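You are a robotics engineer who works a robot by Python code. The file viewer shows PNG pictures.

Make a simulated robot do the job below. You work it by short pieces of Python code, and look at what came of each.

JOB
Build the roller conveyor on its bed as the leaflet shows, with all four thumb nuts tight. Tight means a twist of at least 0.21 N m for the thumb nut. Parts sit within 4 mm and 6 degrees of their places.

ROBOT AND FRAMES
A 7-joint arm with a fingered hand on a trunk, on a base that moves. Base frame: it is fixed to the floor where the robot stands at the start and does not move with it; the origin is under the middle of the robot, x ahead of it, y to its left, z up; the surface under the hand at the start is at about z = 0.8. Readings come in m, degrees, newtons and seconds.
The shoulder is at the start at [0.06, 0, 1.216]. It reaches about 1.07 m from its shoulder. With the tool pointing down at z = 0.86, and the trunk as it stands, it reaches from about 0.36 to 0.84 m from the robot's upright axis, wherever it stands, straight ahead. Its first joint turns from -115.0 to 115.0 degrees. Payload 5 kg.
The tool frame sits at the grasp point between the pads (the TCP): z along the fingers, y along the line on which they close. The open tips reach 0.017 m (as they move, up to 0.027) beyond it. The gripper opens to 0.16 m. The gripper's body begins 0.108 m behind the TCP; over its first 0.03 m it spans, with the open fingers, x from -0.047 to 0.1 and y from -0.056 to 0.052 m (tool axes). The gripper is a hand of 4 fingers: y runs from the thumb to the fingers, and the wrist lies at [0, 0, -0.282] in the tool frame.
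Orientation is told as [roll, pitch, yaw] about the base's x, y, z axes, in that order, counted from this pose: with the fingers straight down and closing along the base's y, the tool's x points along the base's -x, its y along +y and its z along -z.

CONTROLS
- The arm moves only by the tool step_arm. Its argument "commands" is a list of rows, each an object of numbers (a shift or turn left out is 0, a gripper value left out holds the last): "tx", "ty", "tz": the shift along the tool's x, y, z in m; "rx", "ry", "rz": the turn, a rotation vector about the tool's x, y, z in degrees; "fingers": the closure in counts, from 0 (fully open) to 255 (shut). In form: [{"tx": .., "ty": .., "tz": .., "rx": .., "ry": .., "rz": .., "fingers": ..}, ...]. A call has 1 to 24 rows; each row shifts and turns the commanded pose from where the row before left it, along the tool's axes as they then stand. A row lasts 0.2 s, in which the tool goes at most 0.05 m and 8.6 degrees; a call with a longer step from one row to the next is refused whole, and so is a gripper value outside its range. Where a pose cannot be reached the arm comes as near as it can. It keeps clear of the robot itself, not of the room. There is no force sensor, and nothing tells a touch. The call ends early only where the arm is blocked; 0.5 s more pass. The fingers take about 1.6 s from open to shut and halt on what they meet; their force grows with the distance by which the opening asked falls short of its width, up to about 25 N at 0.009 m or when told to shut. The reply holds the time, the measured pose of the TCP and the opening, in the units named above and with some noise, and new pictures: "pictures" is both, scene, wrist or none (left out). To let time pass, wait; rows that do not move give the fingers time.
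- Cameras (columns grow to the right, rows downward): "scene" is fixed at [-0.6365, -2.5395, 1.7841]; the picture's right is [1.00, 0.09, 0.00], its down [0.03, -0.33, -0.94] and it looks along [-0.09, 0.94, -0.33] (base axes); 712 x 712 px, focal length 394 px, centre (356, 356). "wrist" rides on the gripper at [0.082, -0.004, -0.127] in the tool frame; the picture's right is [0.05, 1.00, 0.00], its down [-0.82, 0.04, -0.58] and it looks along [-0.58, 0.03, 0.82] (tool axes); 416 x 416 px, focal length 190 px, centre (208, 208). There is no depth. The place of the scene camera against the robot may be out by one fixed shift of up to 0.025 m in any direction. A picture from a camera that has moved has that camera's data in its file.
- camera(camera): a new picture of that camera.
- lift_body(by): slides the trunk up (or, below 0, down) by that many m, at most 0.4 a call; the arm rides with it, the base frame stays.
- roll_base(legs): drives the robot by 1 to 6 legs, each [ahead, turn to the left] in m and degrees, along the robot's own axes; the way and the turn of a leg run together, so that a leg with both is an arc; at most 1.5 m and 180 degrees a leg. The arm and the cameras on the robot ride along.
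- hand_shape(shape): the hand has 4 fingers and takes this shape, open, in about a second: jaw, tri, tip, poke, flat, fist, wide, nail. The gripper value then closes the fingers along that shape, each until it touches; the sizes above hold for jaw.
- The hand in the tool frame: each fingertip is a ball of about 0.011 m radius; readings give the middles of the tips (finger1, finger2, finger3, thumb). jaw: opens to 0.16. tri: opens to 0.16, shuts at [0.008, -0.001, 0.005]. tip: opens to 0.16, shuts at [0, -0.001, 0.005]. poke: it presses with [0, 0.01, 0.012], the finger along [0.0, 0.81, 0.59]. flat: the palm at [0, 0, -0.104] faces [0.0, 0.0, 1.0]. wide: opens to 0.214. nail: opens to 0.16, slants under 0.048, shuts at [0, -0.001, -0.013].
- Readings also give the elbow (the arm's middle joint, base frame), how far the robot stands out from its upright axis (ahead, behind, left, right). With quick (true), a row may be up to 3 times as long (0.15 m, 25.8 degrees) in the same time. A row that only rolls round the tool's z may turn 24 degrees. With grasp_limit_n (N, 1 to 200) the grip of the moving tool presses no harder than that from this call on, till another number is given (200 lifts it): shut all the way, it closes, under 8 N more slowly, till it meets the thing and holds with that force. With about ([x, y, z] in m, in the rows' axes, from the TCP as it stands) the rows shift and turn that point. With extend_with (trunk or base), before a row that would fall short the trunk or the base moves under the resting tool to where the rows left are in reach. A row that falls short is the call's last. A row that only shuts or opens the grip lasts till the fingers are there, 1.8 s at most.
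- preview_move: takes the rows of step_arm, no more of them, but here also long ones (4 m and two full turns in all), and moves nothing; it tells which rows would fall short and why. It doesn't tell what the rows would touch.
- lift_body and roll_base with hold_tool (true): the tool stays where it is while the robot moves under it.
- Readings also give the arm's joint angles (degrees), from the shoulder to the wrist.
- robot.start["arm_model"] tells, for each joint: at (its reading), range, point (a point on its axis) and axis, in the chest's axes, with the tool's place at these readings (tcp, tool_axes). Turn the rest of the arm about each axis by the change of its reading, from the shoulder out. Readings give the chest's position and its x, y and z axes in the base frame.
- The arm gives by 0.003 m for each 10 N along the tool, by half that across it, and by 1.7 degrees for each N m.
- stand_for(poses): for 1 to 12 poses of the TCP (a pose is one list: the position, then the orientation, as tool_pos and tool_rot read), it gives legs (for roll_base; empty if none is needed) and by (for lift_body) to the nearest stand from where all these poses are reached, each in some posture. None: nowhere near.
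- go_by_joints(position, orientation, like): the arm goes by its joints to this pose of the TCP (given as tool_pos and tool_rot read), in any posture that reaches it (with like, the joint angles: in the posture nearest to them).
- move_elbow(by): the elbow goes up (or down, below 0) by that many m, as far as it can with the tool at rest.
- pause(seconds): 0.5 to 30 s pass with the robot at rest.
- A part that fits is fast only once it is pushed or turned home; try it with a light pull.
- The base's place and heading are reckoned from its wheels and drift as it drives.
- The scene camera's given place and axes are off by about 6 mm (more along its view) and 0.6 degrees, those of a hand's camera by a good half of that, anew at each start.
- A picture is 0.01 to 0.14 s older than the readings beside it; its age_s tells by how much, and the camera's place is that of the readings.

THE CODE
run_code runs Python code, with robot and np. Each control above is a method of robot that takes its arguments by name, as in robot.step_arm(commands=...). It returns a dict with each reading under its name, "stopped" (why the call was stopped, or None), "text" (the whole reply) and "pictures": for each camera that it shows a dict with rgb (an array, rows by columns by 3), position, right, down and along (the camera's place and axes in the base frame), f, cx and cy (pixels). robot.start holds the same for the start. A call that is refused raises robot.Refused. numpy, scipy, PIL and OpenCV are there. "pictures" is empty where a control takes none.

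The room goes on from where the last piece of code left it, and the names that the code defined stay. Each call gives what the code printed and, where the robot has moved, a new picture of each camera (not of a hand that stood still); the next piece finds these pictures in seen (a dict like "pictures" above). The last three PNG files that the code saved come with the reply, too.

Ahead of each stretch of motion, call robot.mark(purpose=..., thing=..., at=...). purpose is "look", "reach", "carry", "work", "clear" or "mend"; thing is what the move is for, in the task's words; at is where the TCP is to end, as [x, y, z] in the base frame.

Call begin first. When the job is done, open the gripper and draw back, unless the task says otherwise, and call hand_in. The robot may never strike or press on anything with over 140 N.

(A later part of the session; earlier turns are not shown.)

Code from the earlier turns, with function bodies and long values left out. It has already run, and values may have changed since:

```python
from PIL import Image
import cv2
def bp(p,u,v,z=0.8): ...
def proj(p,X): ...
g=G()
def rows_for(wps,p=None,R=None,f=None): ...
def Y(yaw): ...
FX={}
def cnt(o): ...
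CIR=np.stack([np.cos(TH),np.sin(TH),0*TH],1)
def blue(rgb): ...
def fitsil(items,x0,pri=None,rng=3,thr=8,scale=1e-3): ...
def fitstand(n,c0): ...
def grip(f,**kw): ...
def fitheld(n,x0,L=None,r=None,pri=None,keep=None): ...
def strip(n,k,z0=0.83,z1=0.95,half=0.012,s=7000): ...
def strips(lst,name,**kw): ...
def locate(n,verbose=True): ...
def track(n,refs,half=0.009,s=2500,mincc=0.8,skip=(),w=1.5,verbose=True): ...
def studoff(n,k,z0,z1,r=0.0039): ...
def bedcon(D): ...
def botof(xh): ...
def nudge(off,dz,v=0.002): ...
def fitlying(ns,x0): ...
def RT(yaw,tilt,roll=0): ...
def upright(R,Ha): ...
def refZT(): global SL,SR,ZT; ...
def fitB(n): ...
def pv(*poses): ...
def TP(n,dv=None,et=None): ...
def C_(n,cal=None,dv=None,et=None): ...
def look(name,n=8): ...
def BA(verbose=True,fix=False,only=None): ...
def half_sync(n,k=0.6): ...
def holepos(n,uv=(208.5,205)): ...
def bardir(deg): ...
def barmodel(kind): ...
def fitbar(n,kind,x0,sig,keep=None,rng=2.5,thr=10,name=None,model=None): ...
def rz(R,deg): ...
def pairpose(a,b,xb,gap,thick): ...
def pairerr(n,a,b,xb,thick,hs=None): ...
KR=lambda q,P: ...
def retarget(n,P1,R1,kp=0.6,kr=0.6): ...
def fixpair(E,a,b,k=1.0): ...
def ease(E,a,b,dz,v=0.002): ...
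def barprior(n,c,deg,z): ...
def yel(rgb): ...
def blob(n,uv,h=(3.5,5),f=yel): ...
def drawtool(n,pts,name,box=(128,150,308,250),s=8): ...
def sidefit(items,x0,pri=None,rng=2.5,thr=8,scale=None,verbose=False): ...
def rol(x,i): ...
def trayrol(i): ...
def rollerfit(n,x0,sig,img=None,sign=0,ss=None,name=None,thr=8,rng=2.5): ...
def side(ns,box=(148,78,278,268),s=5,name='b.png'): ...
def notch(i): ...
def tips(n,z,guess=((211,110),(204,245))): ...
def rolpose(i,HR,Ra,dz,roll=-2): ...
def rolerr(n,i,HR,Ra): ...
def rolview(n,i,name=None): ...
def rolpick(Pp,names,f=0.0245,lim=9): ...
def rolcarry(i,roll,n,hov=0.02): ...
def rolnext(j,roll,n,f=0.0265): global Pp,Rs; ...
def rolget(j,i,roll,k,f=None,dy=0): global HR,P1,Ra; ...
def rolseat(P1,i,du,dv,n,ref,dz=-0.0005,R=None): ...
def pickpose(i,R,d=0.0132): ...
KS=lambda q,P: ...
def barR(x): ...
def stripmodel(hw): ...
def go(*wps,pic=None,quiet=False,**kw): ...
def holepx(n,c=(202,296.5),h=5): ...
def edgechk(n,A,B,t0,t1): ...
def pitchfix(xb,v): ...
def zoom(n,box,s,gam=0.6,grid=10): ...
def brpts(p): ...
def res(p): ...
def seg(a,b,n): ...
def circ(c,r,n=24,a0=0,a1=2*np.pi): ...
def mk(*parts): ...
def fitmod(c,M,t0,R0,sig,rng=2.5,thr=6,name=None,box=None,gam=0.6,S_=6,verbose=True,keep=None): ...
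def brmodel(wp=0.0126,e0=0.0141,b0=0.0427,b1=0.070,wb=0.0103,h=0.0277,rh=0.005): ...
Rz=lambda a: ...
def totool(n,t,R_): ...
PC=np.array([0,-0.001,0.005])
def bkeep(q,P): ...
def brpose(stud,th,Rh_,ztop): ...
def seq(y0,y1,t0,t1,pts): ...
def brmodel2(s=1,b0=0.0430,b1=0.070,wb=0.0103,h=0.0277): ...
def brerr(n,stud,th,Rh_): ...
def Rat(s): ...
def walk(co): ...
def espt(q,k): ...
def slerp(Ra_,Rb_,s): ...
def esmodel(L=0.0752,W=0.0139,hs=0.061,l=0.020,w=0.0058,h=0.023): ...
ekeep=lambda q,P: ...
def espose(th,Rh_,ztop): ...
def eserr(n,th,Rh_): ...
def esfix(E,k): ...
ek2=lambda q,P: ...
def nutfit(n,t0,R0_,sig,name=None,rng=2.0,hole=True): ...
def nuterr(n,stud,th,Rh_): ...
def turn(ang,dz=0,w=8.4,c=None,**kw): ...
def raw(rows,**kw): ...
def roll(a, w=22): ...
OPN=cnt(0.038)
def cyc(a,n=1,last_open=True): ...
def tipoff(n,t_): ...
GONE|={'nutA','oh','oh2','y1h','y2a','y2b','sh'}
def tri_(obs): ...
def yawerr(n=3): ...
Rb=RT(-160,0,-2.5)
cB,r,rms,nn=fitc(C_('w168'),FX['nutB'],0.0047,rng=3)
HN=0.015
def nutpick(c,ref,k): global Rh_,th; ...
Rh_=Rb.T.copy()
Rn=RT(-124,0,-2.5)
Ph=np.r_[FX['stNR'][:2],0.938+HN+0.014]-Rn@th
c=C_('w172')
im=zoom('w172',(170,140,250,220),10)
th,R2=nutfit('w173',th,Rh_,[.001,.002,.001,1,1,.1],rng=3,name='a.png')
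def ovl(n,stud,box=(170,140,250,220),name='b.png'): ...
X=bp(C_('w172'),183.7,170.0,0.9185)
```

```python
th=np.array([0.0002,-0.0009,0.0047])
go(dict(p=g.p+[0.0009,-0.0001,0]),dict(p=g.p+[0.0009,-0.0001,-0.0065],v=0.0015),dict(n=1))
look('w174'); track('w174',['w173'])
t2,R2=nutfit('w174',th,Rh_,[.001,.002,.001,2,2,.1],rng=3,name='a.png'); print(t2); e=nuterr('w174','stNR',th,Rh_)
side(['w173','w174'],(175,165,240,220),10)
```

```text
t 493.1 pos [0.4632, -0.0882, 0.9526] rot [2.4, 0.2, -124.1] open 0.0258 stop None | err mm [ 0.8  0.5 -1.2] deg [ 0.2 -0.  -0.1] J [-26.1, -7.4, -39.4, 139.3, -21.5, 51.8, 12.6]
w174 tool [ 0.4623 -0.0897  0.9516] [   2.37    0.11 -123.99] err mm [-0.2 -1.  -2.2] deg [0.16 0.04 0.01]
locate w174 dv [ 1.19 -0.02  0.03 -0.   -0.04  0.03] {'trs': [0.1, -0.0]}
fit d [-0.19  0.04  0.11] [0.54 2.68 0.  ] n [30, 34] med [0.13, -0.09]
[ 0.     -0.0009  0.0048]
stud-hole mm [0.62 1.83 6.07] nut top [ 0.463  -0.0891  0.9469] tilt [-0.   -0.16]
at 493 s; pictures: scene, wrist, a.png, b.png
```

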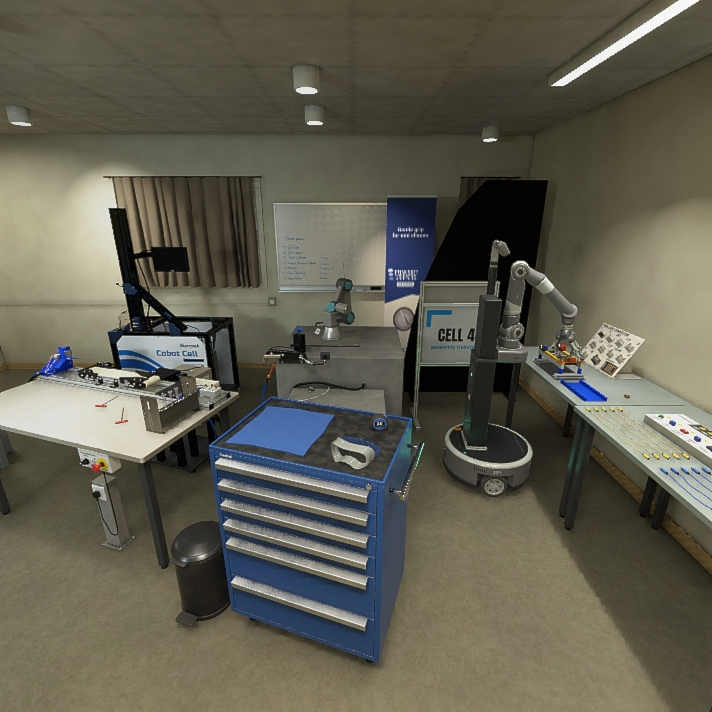

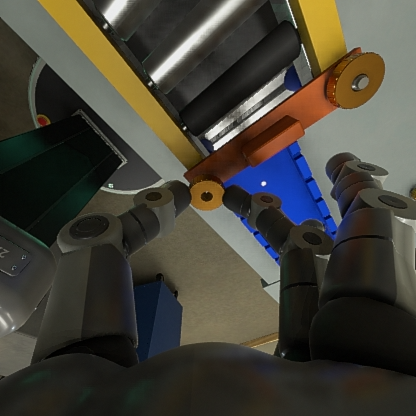

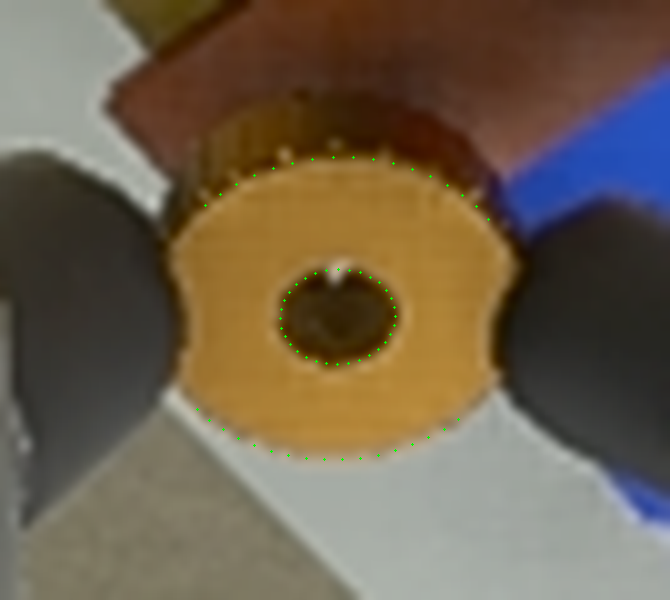

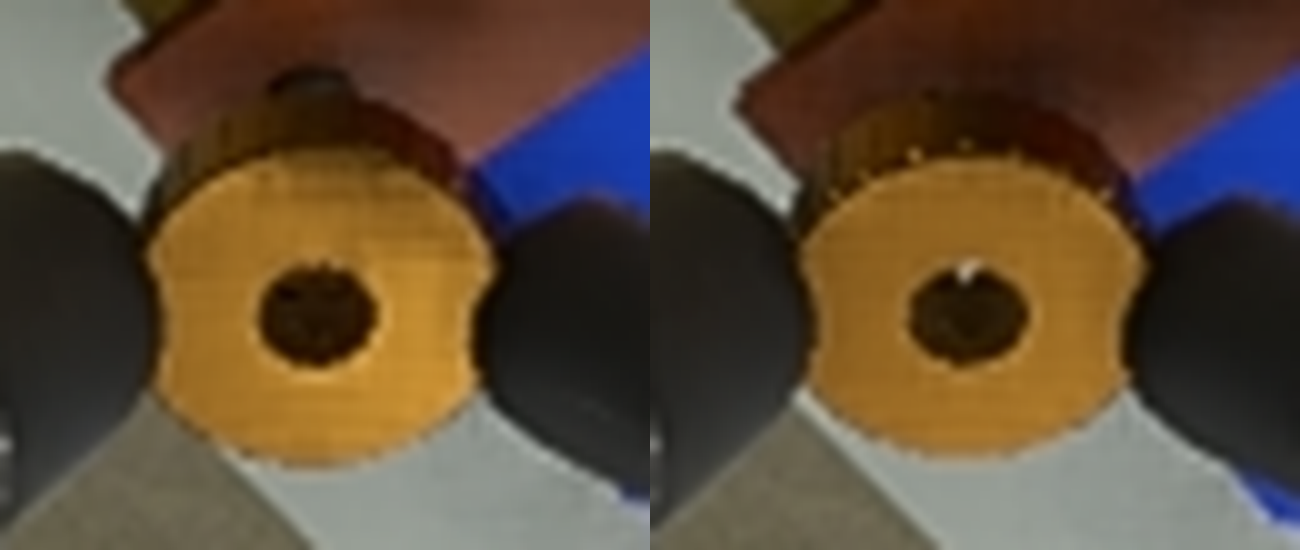

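```python
go(dict(p=g.p+[0.0006,0.0015,-0.001]),dict(p=g.p+[0.0008,0.0018,-0.0065],v=0.0015),dict(n=1))
look('w175'); track('w175',['w174'])
t2,R2=nutfit('w175',th,Rh_,[.001,.002,.001,2,2,.1],rng=3,name='a.png',hole=False); print(t2); e=nuterr('w175','stNR',th,Rh_); print(tipoff('w175',t2))
side(['w174','w175'],(175,165,240,220),10)
```

```text
t 494.4 pos [0.4648, -0.0864, 0.9453] rot [2.4, 0.2, -124.0] open 0.0256 stop None | err mm [ 1.6  0.5 -2. ] deg [ 0.2 -0.   0. ] J [-26.2, -6.5, -39.5, 139.9, -20.4, 50.1, 12.8]
w175 tool [ 0.4631 -0.0879  0.9452] [   2.45    0.16 -123.92] err mm [-0.2 -1.  -2.1] deg [ 0.16 -0.04  0.08]
locate w175 dv [ 0.69  0.01  0.01  0.   -0.03  0.03] {'trs': [0.1, -0.0]}
fit d [ 0.09  0.36 -0.47] [ 0.87 -2.13 -0.  ] n [0, 32] med [None, 0.04]
[ 0.0003 -0.0005  0.0042]
stud-hole mm [ 0.3   0.03 12.53] nut top [ 0.4633 -0.0873  0.9404] tilt [-0.08 -0.16]
(-2.54, array([0.55, 0.  ]))
at 494 s; pictures: scene, wrist, a.png, b.png
```

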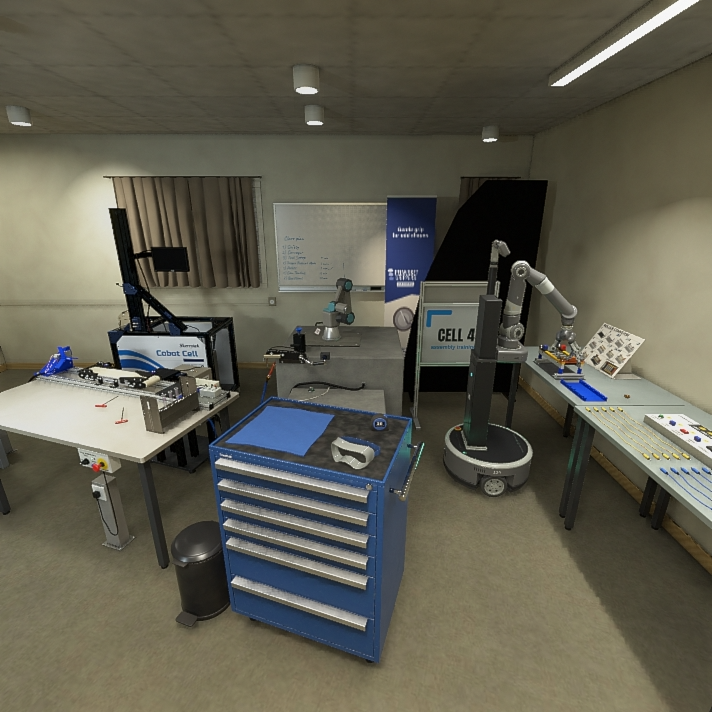

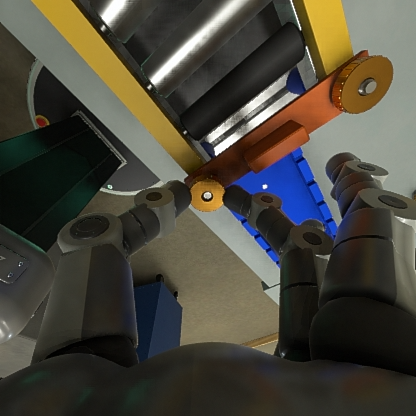

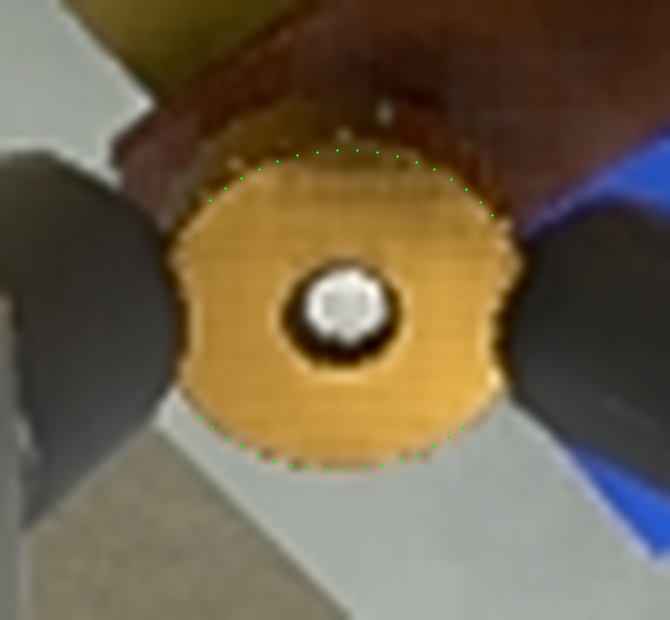

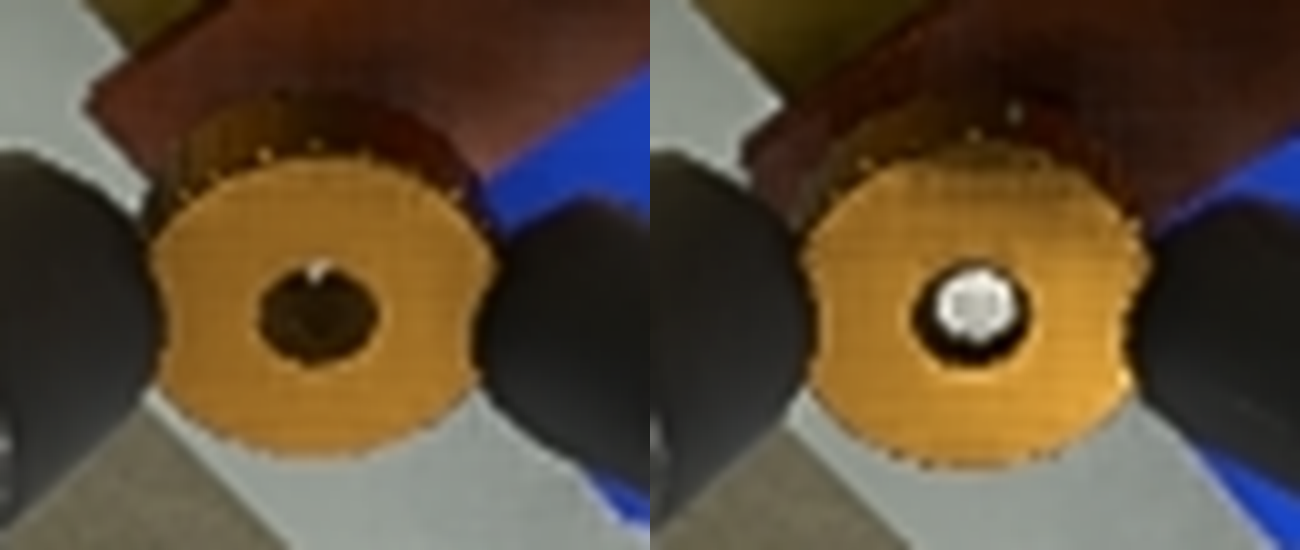

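```python
robot.mark(purpose='work',thing='thumb nut',at=[0.4636,-0.0872,0.938])
go(dict(p=g.p+[0,0,-0.0018],v=0.001),*turn(-106,-0.0006),dict(n=1))
look('w176'); 
t2,R2=nutfit('w176',th,Rh_,[.001,.002,.001,2,2,.1],rng=3,hole=False); print(t2); e=nuterr('w176','stNR',th,Rh_)
grip(OPN); look('w177')
t3,R3=nutfit('w177',t2,Rh_,[.002,.002,.001,1,1,.1],rng=3,hole=False,name='a.png'); print(t3,TP('w177')[0]+TP('w177')[1]@t3)
side(['w176','w177'],(175,165,240,220),10)
```

```text
t 497.8 pos [0.4634, -0.0863, 0.9464] rot [2.5, -0.6, 129.9] open 0.0247 stop None | err mm [ 1.3  0.3 -0.3] deg [ 0.5  0.4 -0.1] J [-16.5, -2.5, -30.1, 136.9, -18.6, 55.0, 114.7]
w176 tool [ 0.4621 -0.0881  0.9459] [  2.47  -0.57 129.88] err mm [ 0.  -1.5 -0.7] deg [ 0.46  0.34 -0.12]
fit d [ 0.09 -0.38  0.59] [-0.15  1.99  0.  ] n [0, 33] med [None, -0.06]
[ 0.0003 -0.0013  0.0053]
stud-hole mm [ 0.93  0.39 11.75] nut top [ 0.4628 -0.0877  0.9412] tilt [ 0.34 -0.46]
t 499.3 pos [0.4647, -0.0882, 0.9455] rot [2.5, -0.4, 130.2] open 0.0375 stop None | err mm [ 2.6 -1.6 -1.2] deg [0.3 0.3 0.2] J [-16.5, -2.5, -30.1, 136.8, -18.8, 55.2, 114.4]
[[0.0303, 0.1231, -0.0139], [-0.0001, 0.0294, 0.0062], [-0.0291, 0.1246, -0.0142], [-0.0001, -0.0321, 0.0041]]
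w177 tool [ 0.4638 -0.0888  0.9453] [  2.46  -0.46 130.2 ] err mm [ 1.7 -2.2 -1.4] deg [0.38 0.27 0.2 ]
fit d [-0.58 -0.71  0.56] [-0.11  1.4   0.  ] n [0, 55] med [None, -0.08]
[-0.0003 -0.002   0.0058] [ 0.4649 -0.0875  0.9394]
at 499 s; pictures: scene, wrist, a.png, b.png
```

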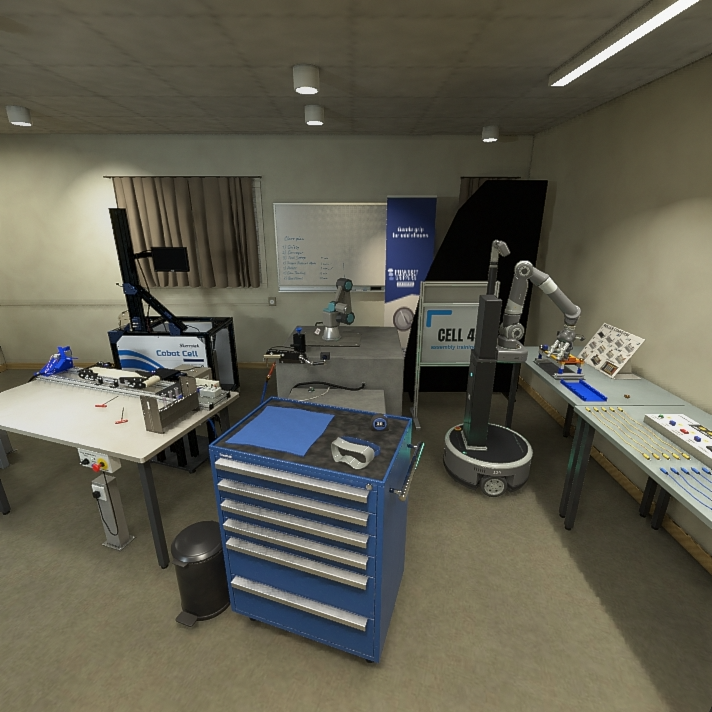

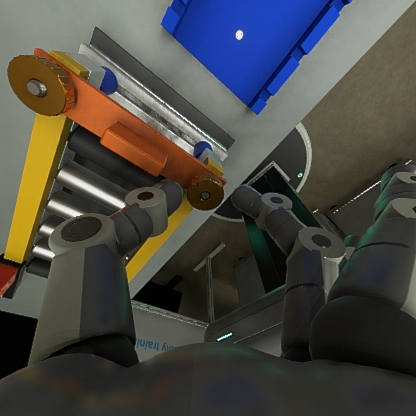

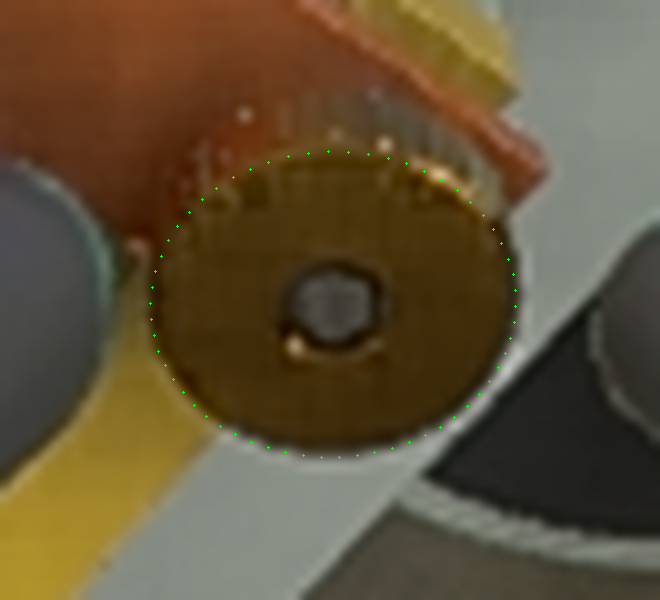

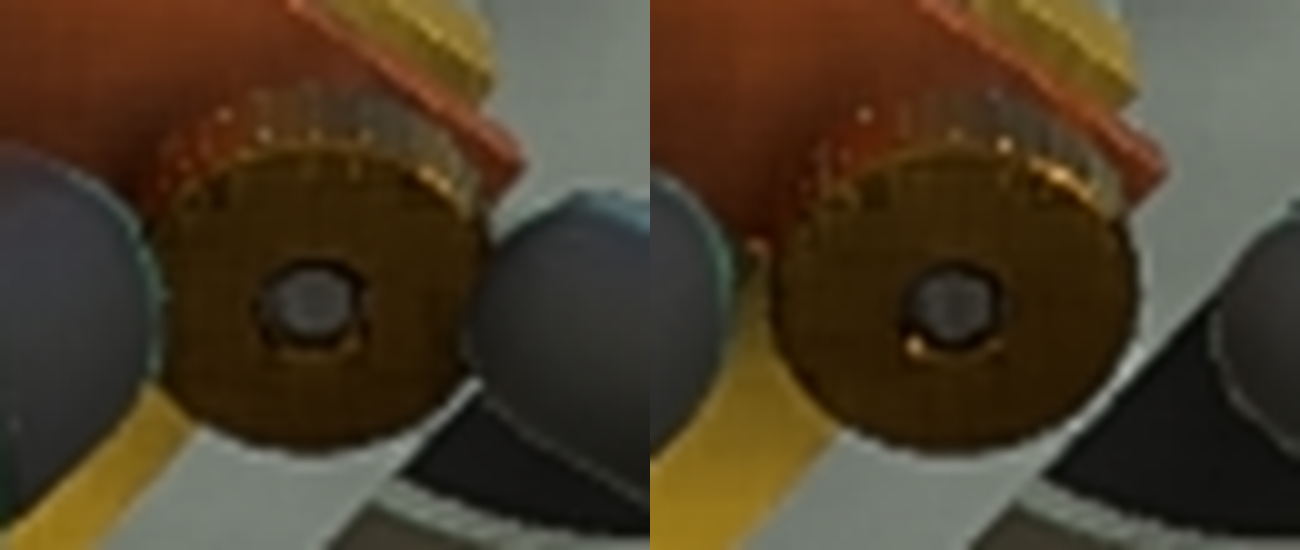

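```python
P1=np.r_[FX['stNR'][:2]+[-0.0004,0.0010],0.9412]
rows,p,R,f=rows_for([dict(p=P1,R=Y(-230))])
raw(rows+roll(-106))
look('w178'); t_,R_=nutfit('w178',*totool('w178',np.r_[FX['stNR'][:2],0.940],np.eye(3)),[.002,.002,.002,.3,.3,.1],rng=3,hole=False); print(t_,tipoff('w178',t_))
rows=cyc(106,2); rows[1]['tz']=0.0008; rows[2]['tz']=0.0004; rows[7]['tz']=-0.0008
raw(rows)
look('w179'); t_,R_=nutfit('w179',t_,R_,[.002,.002,.002,.3,.3,.1],rng=3,hole=False,name='a.png'); print(t_,tipoff('w179',t_),TP('w179')[0]+TP('w179')[1]@t_)
side(['w178','w179'],(175,165,240,225),10)
```

```text
t 500.9 pos [0.4651, -0.0859, 0.9403] rot [-0.2, -0.2, -123.5] open 0.0378 stop None | err mm [ 1.9  0.3 -0.9] deg [-0.1  0.3  0.5] J [-18.4, -3.0, -33.1, 138.3, -16.1, 51.9, 7.0]
w178 tool [ 0.4645 -0.0873  0.9394] [  -0.13   -0.16 -123.55] err mm [ 1.2 -1.  -1.8] deg [-0.06  0.2   0.45]
fit d [-0.24  1.13  0.52] [-0.01  0.01  0.  ] n [0, 56] med [None, -0.04]
[-0.0007  0.0004 -0.0001] (-1.15, array([0.15, 0.  ]))
t 509.6 pos [0.4656, -0.0854, 0.9403] rot [-0.4, -0.1, -123.4] open 0.0378 stop None | err mm [ 2.4  0.8 -0.5] deg [0.1 0.4 0.6] J [-10.4, -2.7, -25.3, 138.3, -15.2, 52.0, 5.9]
w179 tool [ 0.4639 -0.0861  0.9404] [  -0.37   -0.1  -123.42] err mm [ 0.7  0.1 -0.4] deg [0.12 0.37 0.58]
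fit d [0.3  0.71 0.14] [ 0.01  0.04 -0.  ] n [0, 55] med [None, -0.03]
[-0.0004  0.0011  0.0001] (-0.46, array([0.09, 0.  ])) [ 0.4647 -0.0871  0.9403]
at 510 s; pictures: scene, wrist, a.png, b.png
```

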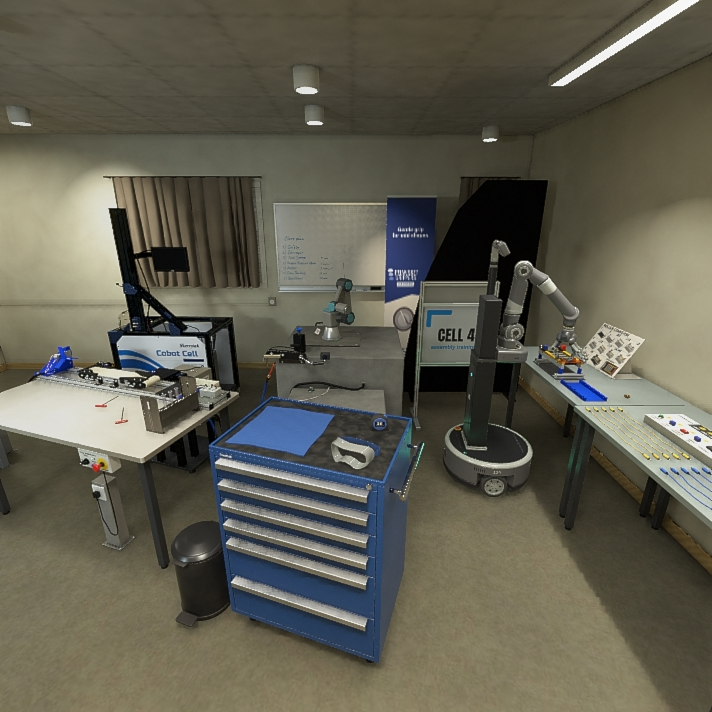

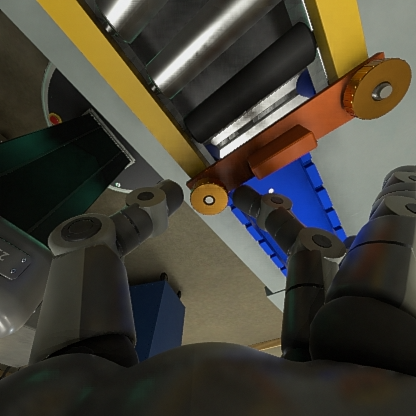

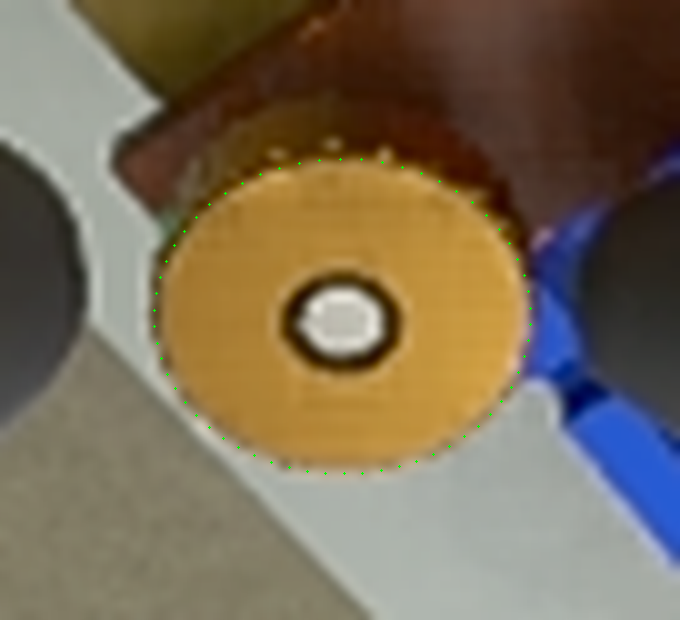

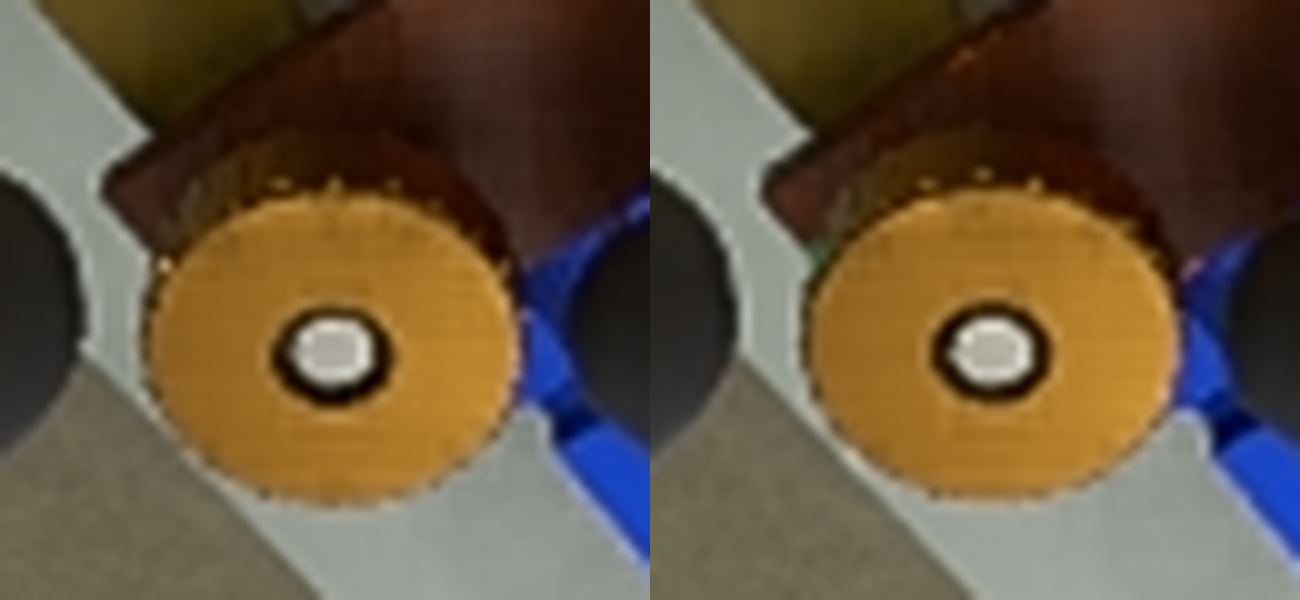

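```python
for i in range(5):
    rows=cyc(106,2)
    if i==0: rows[0].update(tx=-0.0003,ty=0.0012,tz=0.001)
    if i in(2,4): rows[0].update(tz=0.0006)
    raw(rows)
look('w180'); t_,R_=nutfit('w180',t_+[0,-0.0012,0.002],R_,[.002,.002,.002,.3,.3,.1],rng=3,hole=False,name='a.png'); print(t_,tipoff('w180',t_),TP('w180')[0]+TP('w180')[1]@t_)
side(['w163','w180'],(175,165,240,225),10)
```

```text
t 517.5 pos [0.4648, -0.0869, 0.9388] rot [-0.4, 0.0, -123.5] open 0.0388 stop None | err mm [ 0.8  0.3 -1. ] deg [0.2 0.3 0.5] J [-4.6, -2.3, -20.0, 138.1, -14.6, 51.9, 5.2]
t 526.0 pos [0.4648, -0.0865, 0.9383] rot [-0.2, -0.3, -123.5] open 0.0383 stop None | err mm [ 0.8  0.7 -1.5] deg [-0.1  0.3  0.5] J [-0.8, -2.3, -15.9, 138.2, -14.7, 51.7, 5.6]
t 534.7 pos [0.4635, -0.087, 0.9367] rot [-0.2, -0.2, -123.6] open 0.0375 stop None | err mm [-0.5  0.2 -2.5] deg [-0.1  0.3  0.4] J [1.7, -2.2, -13.7, 138.4, -14.2, 51.2, 5.2]
t 543.3 pos [0.4654, -0.0871, 0.9389] rot [-0.3, -0.3, -123.8] open 0.0399 stop None | err mm [ 1.4  0.1 -0.3] deg [-0.1  0.4  0.2] J [3.5, -2.2, -11.7, 138.1, -14.4, 51.6, 5.4]
t 551.7 pos [0.4635, -0.0876, 0.9373] rot [-0.2, -0.4, -123.6] open 0.0381 stop None | err mm [-0.5 -0.4 -1.3] deg [-0.2  0.4  0.4] J [4.7, -2.2, -10.6, 138.4, -14.4, 51.2, 5.4]
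w180 tool [ 0.4635 -0.0886  0.937 ] [  -0.16   -0.33 -123.55] err mm [-0.5 -1.5 -1.6] deg [-0.19  0.32  0.45]
fit d [ 1.53 -0.3  -0.9 ] [ 0.04  0.   -0.  ] n [0, 56] med [None, 0.04]
[ 0.0011 -0.0004  0.0012] (3.45, array([-0.01,  0.  ])) [ 0.4638 -0.0875  0.9358]
at 552 s; pictures: scene, wrist, a.png, b.png
```

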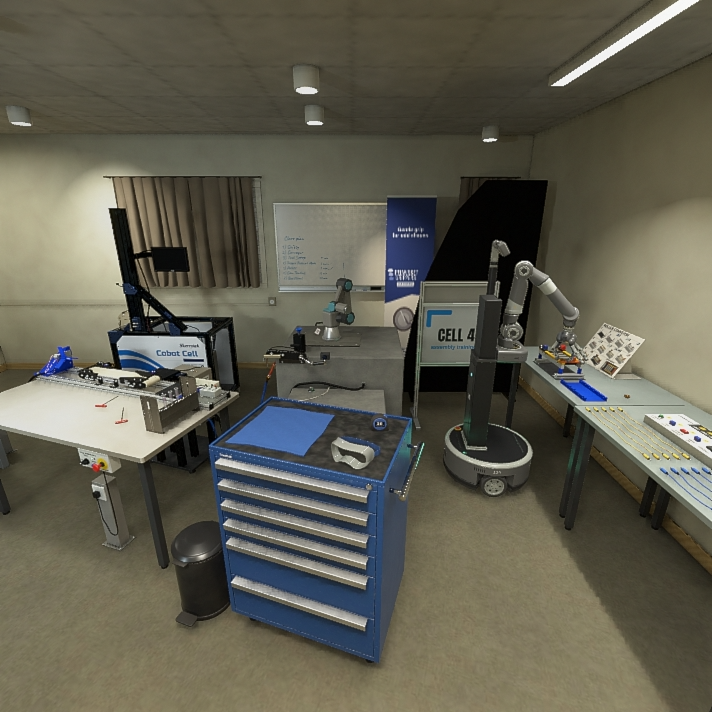

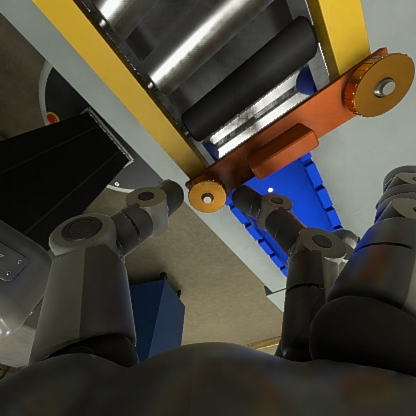

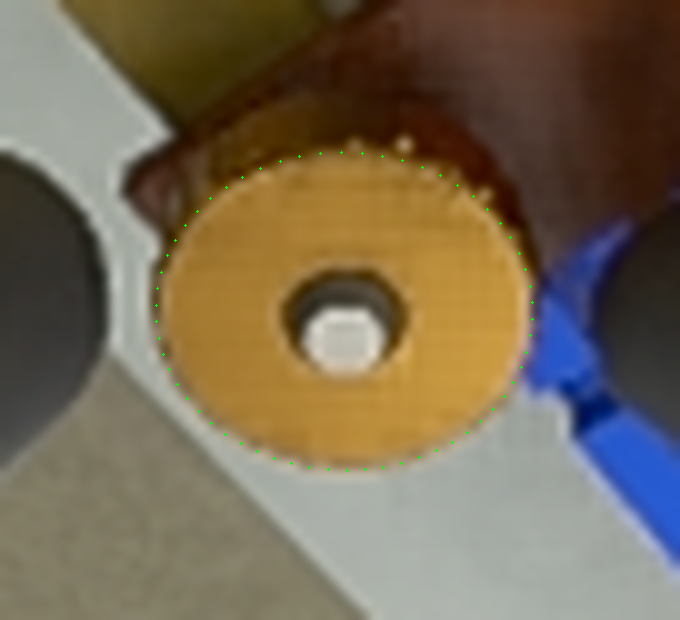

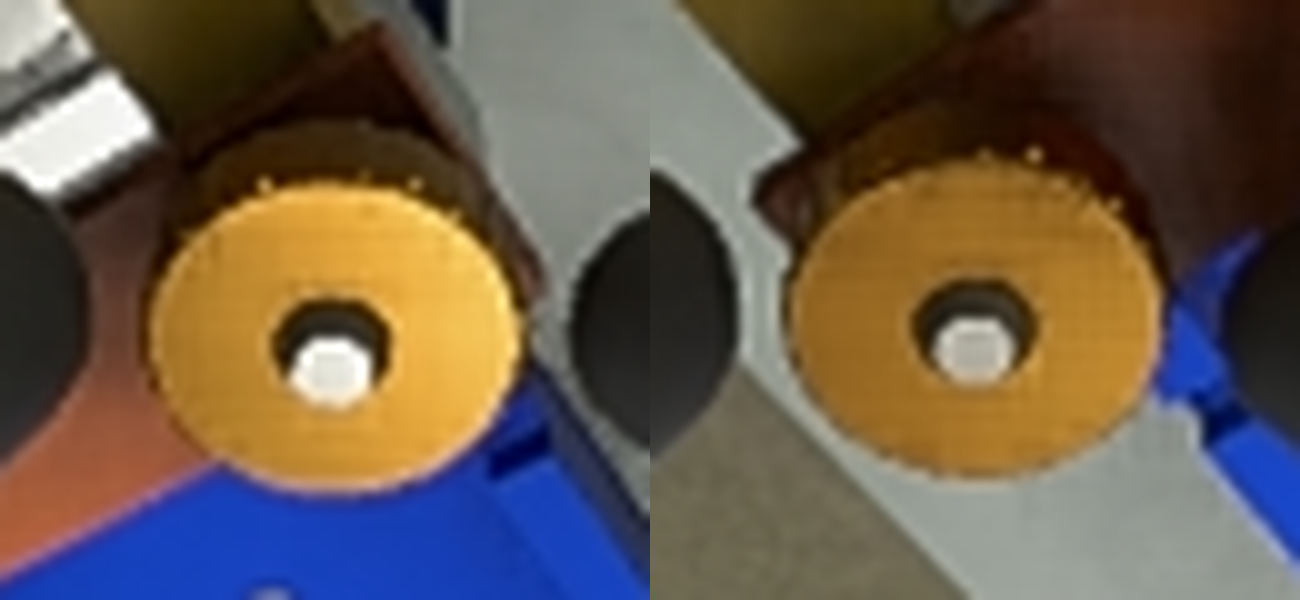

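```python
raw([dict(tx=0.0008,ty=0.0003,tz=0.001),dict(fingers=255.)],grasp_limit_n=200)
yawerr(0)
raw(roll(48,8)); e1=yawerr(2); look('w181')
side(['w180','w181'],(175,165,240,225),10)
```

```text
t 553.3 pos [0.4629, -0.088, 0.935] rot [-0.2, -0.2, -123.9] open 0.0287 stop None | err mm [-1.8 -1.3 -2.6] deg [-0.1  0.3  0.1] J [4.7, -2.1, -10.5, 138.5, -14.3, 51.2, 5.8]
err [-1.83 -1.34 -2.6  -0.05  0.28  0.1  28.7   5.8 ] yaws [0.1] tips [  0.2  22.    4.2  -0.1 -23.2   3.8]
t 555.1 pos [0.4625, -0.0861, 0.9362] rot [-0.3, -0.5, -171.5] open 0.0284 stop None | err mm [-2.2  0.6 -1.4] deg [0.2 0.5 0.5] J [6.0, -1.9, -9.2, 138.3, -14.0, 51.4, 53.2]
err [-2.17  0.56 -1.4   0.23  0.54  0.43 28.4  53.27] yaws [0.5 0.4 0.4] tips [ -0.1  22.4   4.1  -0.1 -23.2   3.8]
w181 tool [ 0.4623 -0.0864  0.9362] [  -0.32   -0.51 -171.64] err mm [-2.4  0.2 -1.4] deg [0.24 0.55 0.36]
at 556 s; pictures: scene, wrist, b.png
```

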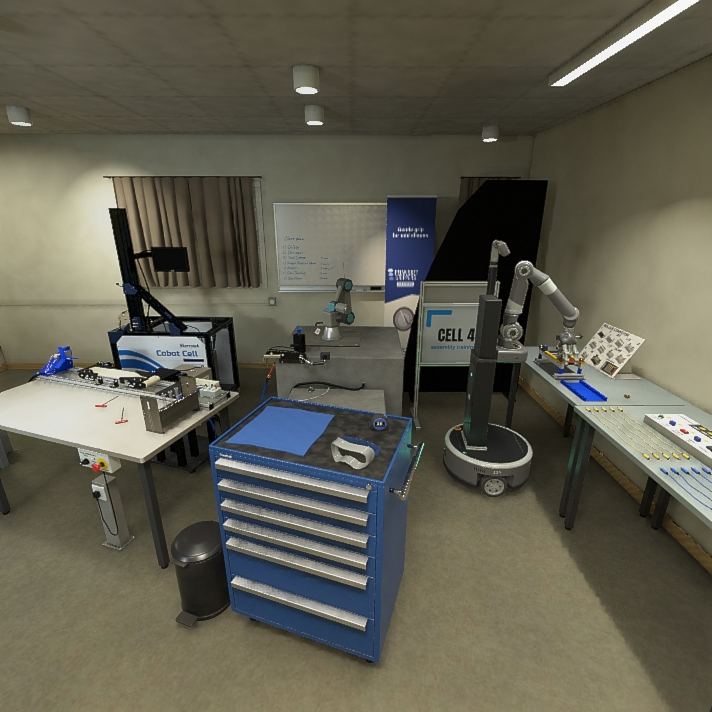

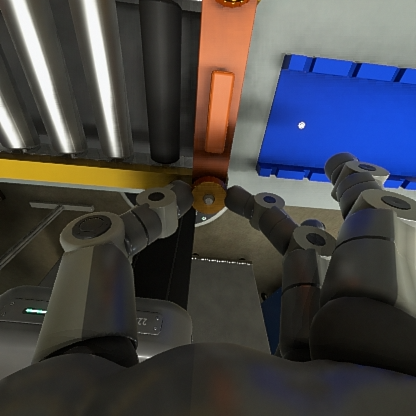

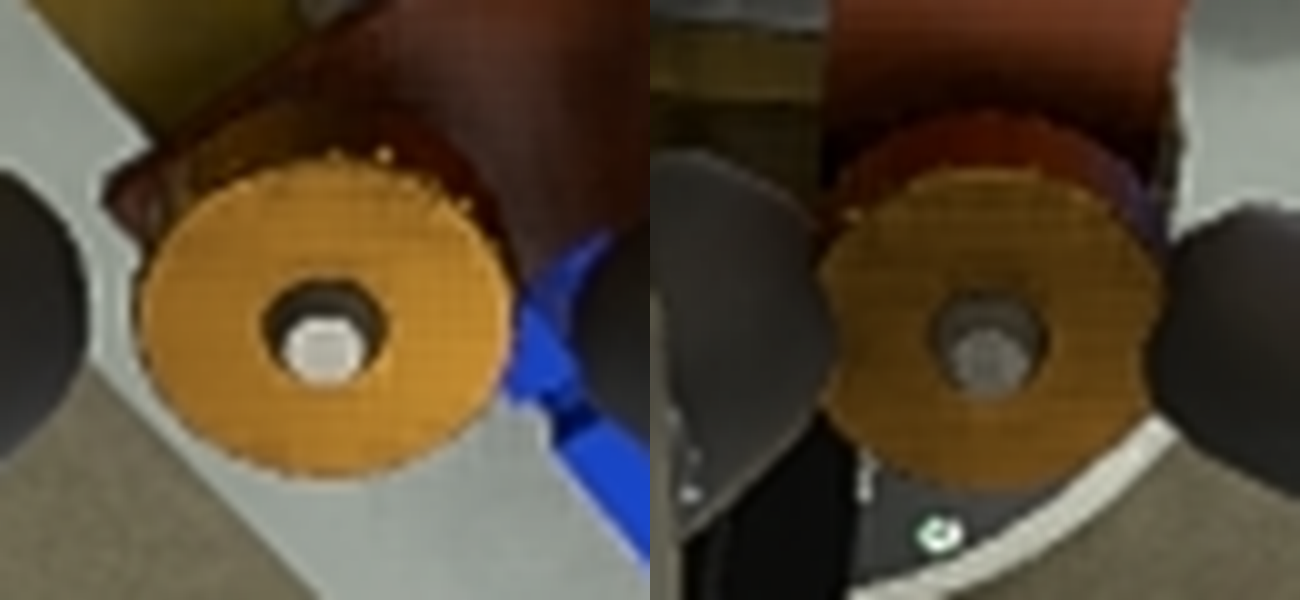

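```python
raw(roll(48,8)); e1=yawerr(2); look('w182')
side(['w181','w182'],(175,165,240,225),10)
```

```text
t 557.7 pos [0.4652, -0.085, 0.9366] rot [0.2, -0.4, 140.2] open 0.0276 stop None | err mm [ 0.5  1.7 -1. ] deg [0.1 0.4 0.2] J [7.2, -2.0, -7.9, 138.3, -13.9, 51.3, 101.4]
err [  0.63   1.66  -0.8    0.1    0.44   0.27  27.17 101.27] yaws [0.2 0.3 0.3] tips [  0.2  23.2   4.6   0.  -22.9   3.8]
w182 tool [ 0.4645 -0.0863  0.937 ] [  0.19  -0.4  140.29] err mm [-0.2  0.4 -0.6] deg [0.11 0.43 0.29]
at 559 s; pictures: scene, wrist, b.png
```

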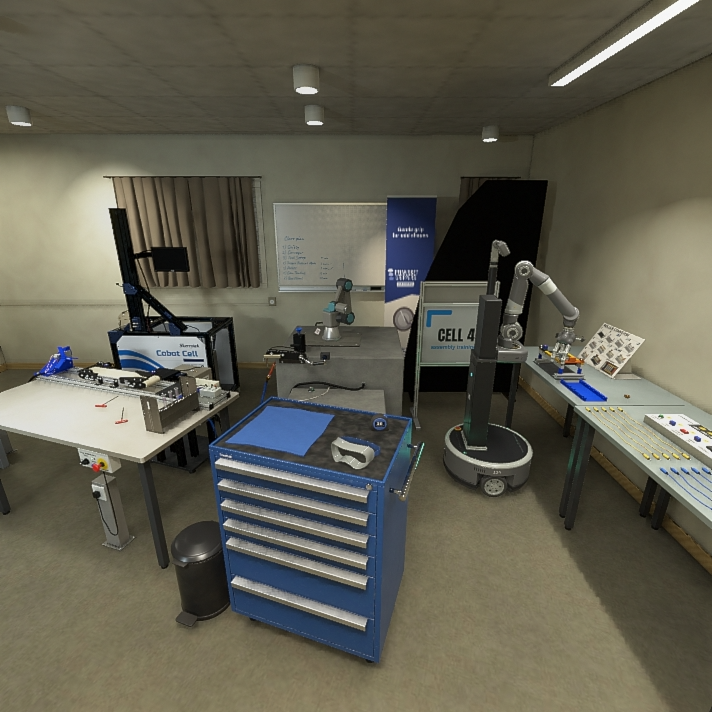

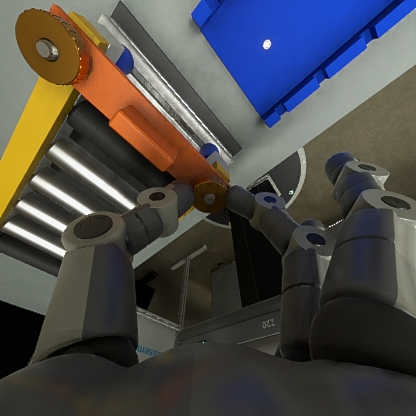

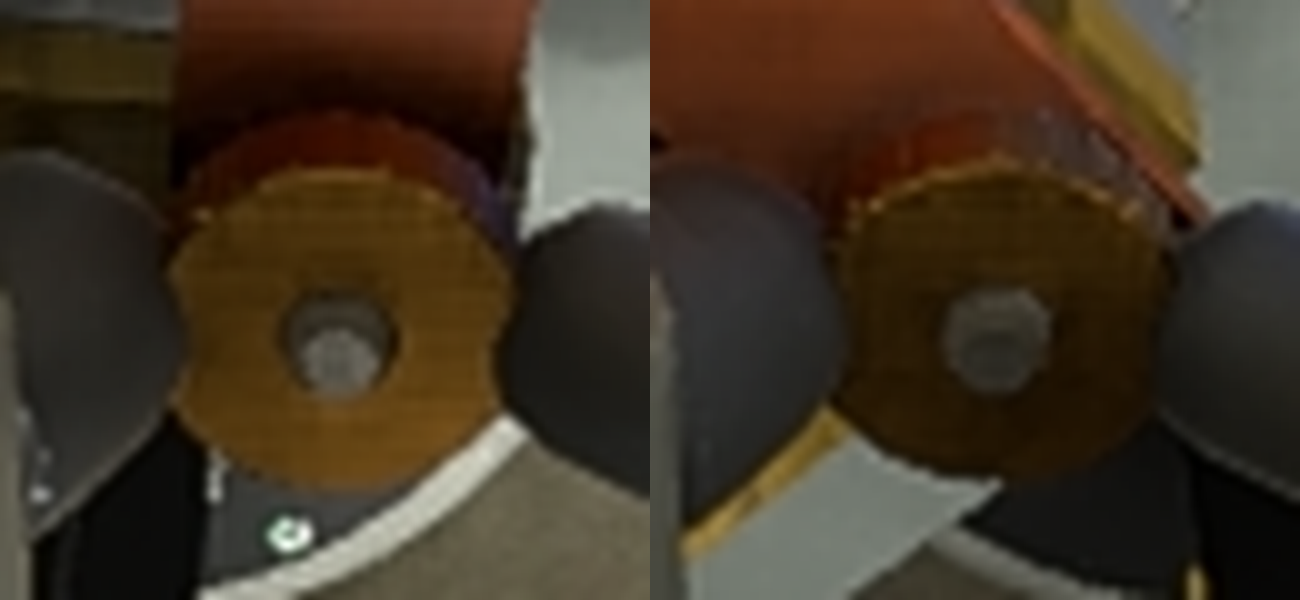

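```python
raw([dict(fingers=OPN)]+roll(-96))
look('w183'); t_,R_=nutfit('w183',t_+[-0.0008,-0.0003,-0.0005],R_,[.002,.002,.002,.3,.3,.1],rng=3,hole=False,name='a.png'); print(t_,tipoff('w183',t_),TP('w183')[0]+TP('w183')[1]@t_)
raw([dict(fingers=255.)]+roll(48,8)); e1=yawerr(1)
if e1[5]<0.65:
    raw(roll(48,8)); e1=yawerr(1)
look('w184')
side(['w163','w183','w184'],(180,170,235,220),9)
```

```text
t 561.0 pos [0.4663, -0.0866, 0.9351] rot [-0.4, 0.1, -123.7] open 0.038 stop None | err mm [ 1.6  0.1 -2.5] deg [0.3 0.3 0.3] J [5.4, -1.7, -10.2, 138.1, -13.6, 51.3, 4.7]
w183 tool [ 0.4659 -0.0879  0.9357] [  -0.48    0.03 -123.73] err mm [ 1.1 -1.2 -1.9] deg [0.29 0.38 0.27]
fit d [-0.52 -0.65 -0.44] [-0.01  0.04 -0.  ] n [0, 58] med [None, -0.02]
[-0.0002 -0.0013  0.0002] (3.96, array([ 0.18, -0.  ])) [ 0.4647 -0.0873  0.9355]
t 563.7 pos [0.464, -0.0878, 0.9366] rot [0.0, -0.5, -171.8] open 0.0277 stop None | err mm [-0.7 -1.1 -1. ] deg [-0.1  0.5  0.2] J [6.5, -2.0, -8.7, 138.5, -14.2, 51.1, 53.7]
err [-0.73 -1.09 -0.95 -0.07  0.5   0.2  27.7  53.7 ] yaws [0.2 0.2] tips [  0.3  22.7   5.9  -0.2 -24.1   2.5]
t 565.8 pos [0.4628, -0.0847, 0.9351] rot [0.3, -0.5, 140.5] open 0.0274 stop None | err mm [-1.9  2.  -2.5] deg [0.1 0.6 0.5] J [7.7, -1.8, -7.4, 138.3, -14.1, 51.5, 101.1]
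err [ -1.98   1.91  -2.5    0.12   0.61   0.55  27.3  101.  ] yaws [0.5 0.6] tips [  0.3  22.7   5.9  -0.2 -24.1   2.5]
w184 tool [ 0.4622 -0.0865  0.9351] [  0.34  -0.6  140.6 ] err mm [-2.5  0.2 -2.5] deg [0.13 0.68 0.6 ]
at 566 s; pictures: scene, wrist, a.png, b.png
```

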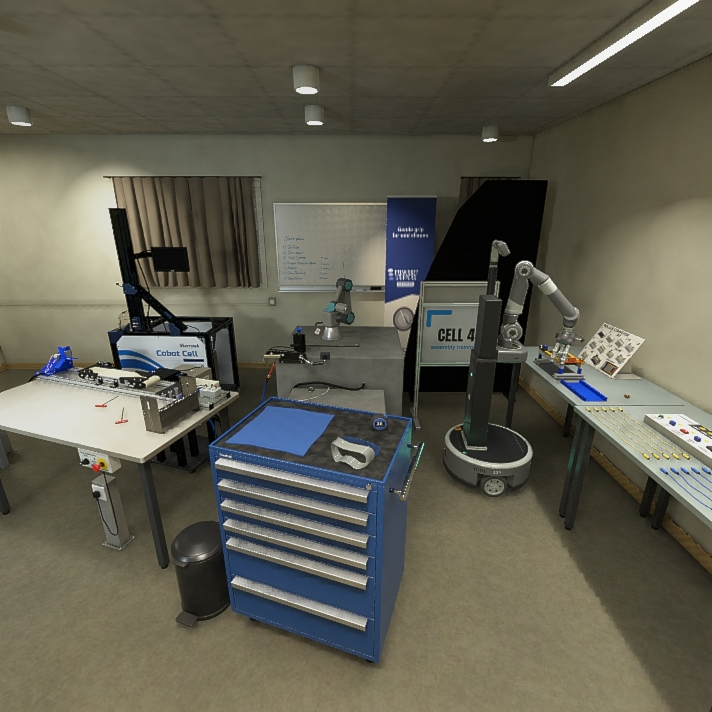

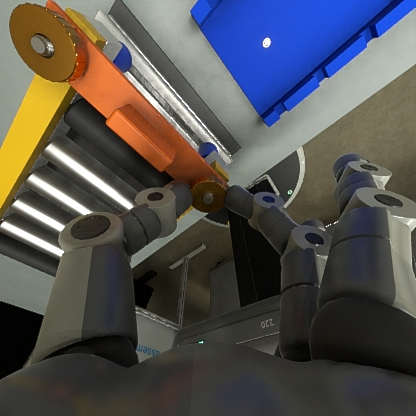

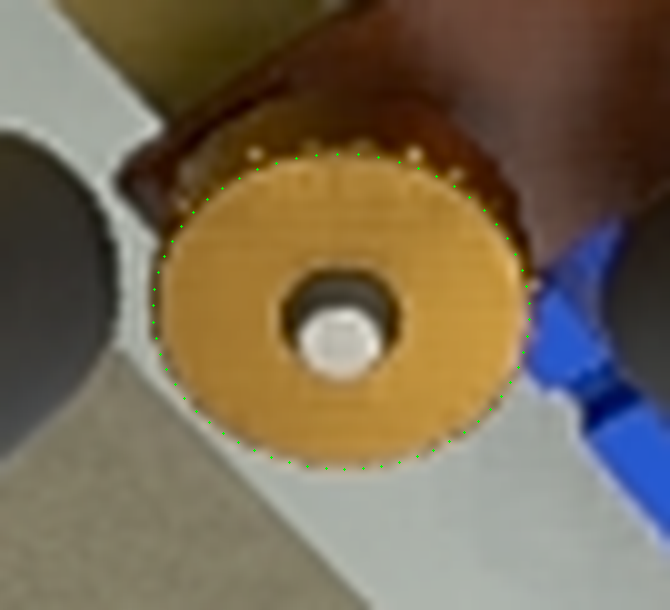

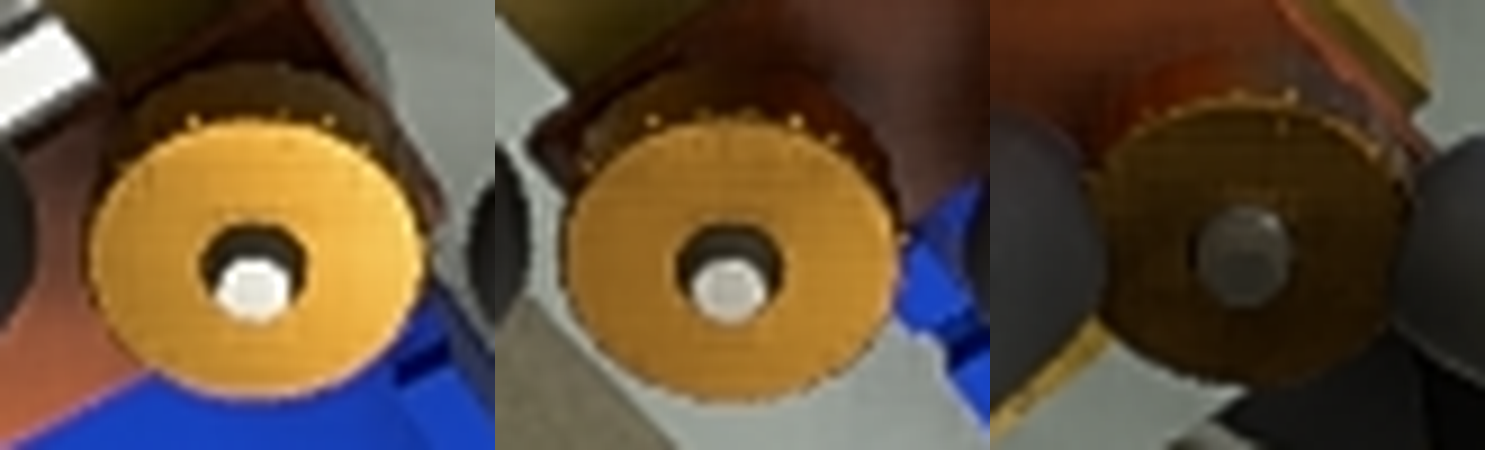

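```python
raw([dict(fingers=OPN)]); e0=yawerr(0)
raw(roll(-96))
look('w185'); t_,R_=nutfit('w185',t_,R_,[.002,.002,.002,.3,.3,.1],rng=3,hole=False,name='a.png'); print(t_,tipoff('w185',t_),TP('w185')[0]+TP('w185')[1]@t_)
raw([dict(fingers=255.)]+roll(40,8)); e1=yawerr(1)
look('w186')
side(['w183','w185','w186'],(180,170,235,220),9)
```

```text
t 567.8 pos [0.466, -0.0856, 0.9355] rot [0.1, -0.5, 140.3] open 0.0384 stop None | err mm [ 1.3  1.1 -2.1] deg [0.2 0.4 0.3] J [7.8, -1.7, -7.5, 138.2, -13.7, 51.3, 101.2]
err [  1.27   1.06  -2.1    0.24   0.45   0.3   38.4  101.2 ] yaws [0.3] tips [ -0.2  29.2   6.1  -0.5 -30.9   4.1]
t 569.3 pos [0.4648, -0.086, 0.9354] rot [-0.1, -0.2, -123.7] open 0.0391 stop None | err mm [ 0.1  0.7 -2.2] deg [-0.1  0.2  0.3] J [5.7, -2.1, -9.4, 138.3, -14.2, 51.2, 5.6]
w185 tool [ 0.4645 -0.0874  0.9363] [  -0.17   -0.23 -123.87] err mm [-0.3 -0.8 -1.3] deg [-0.09  0.26  0.13]
fit d [-0.46  0.73  0.98] [ 0.    0.08 -0.  ] n [0, 60] med [None, -0.03]
[-0.0006 -0.0006  0.0012] (3.22, array([0.17, 0.  ])) [ 0.4636 -0.0876  0.9351]
t 575.2 pos [0.4612, -0.0863, 0.9353] rot [-0.2, -0.6, -163.6] open 0.0262 stop None | err mm [-3.5  0.4 -2.3] deg [0.  0.6 0.4] J [6.9, -1.9, -8.6, 138.5, -14.1, 51.4, 45.0]
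err [-3.53  0.36 -2.15  0.02  0.63  0.4  26.2  45.  ] yaws [0.4 0.4] tips [  0.7  22.3   5.5  -0.5 -23.1   3.3]
w186 tool [ 0.4607 -0.0876  0.9357] [  -0.32   -0.61 -163.56] err mm [-4.  -1.  -1.9] deg [0.14 0.68 0.43]
at 576 s; pictures: scene, wrist, a.png, b.png
```

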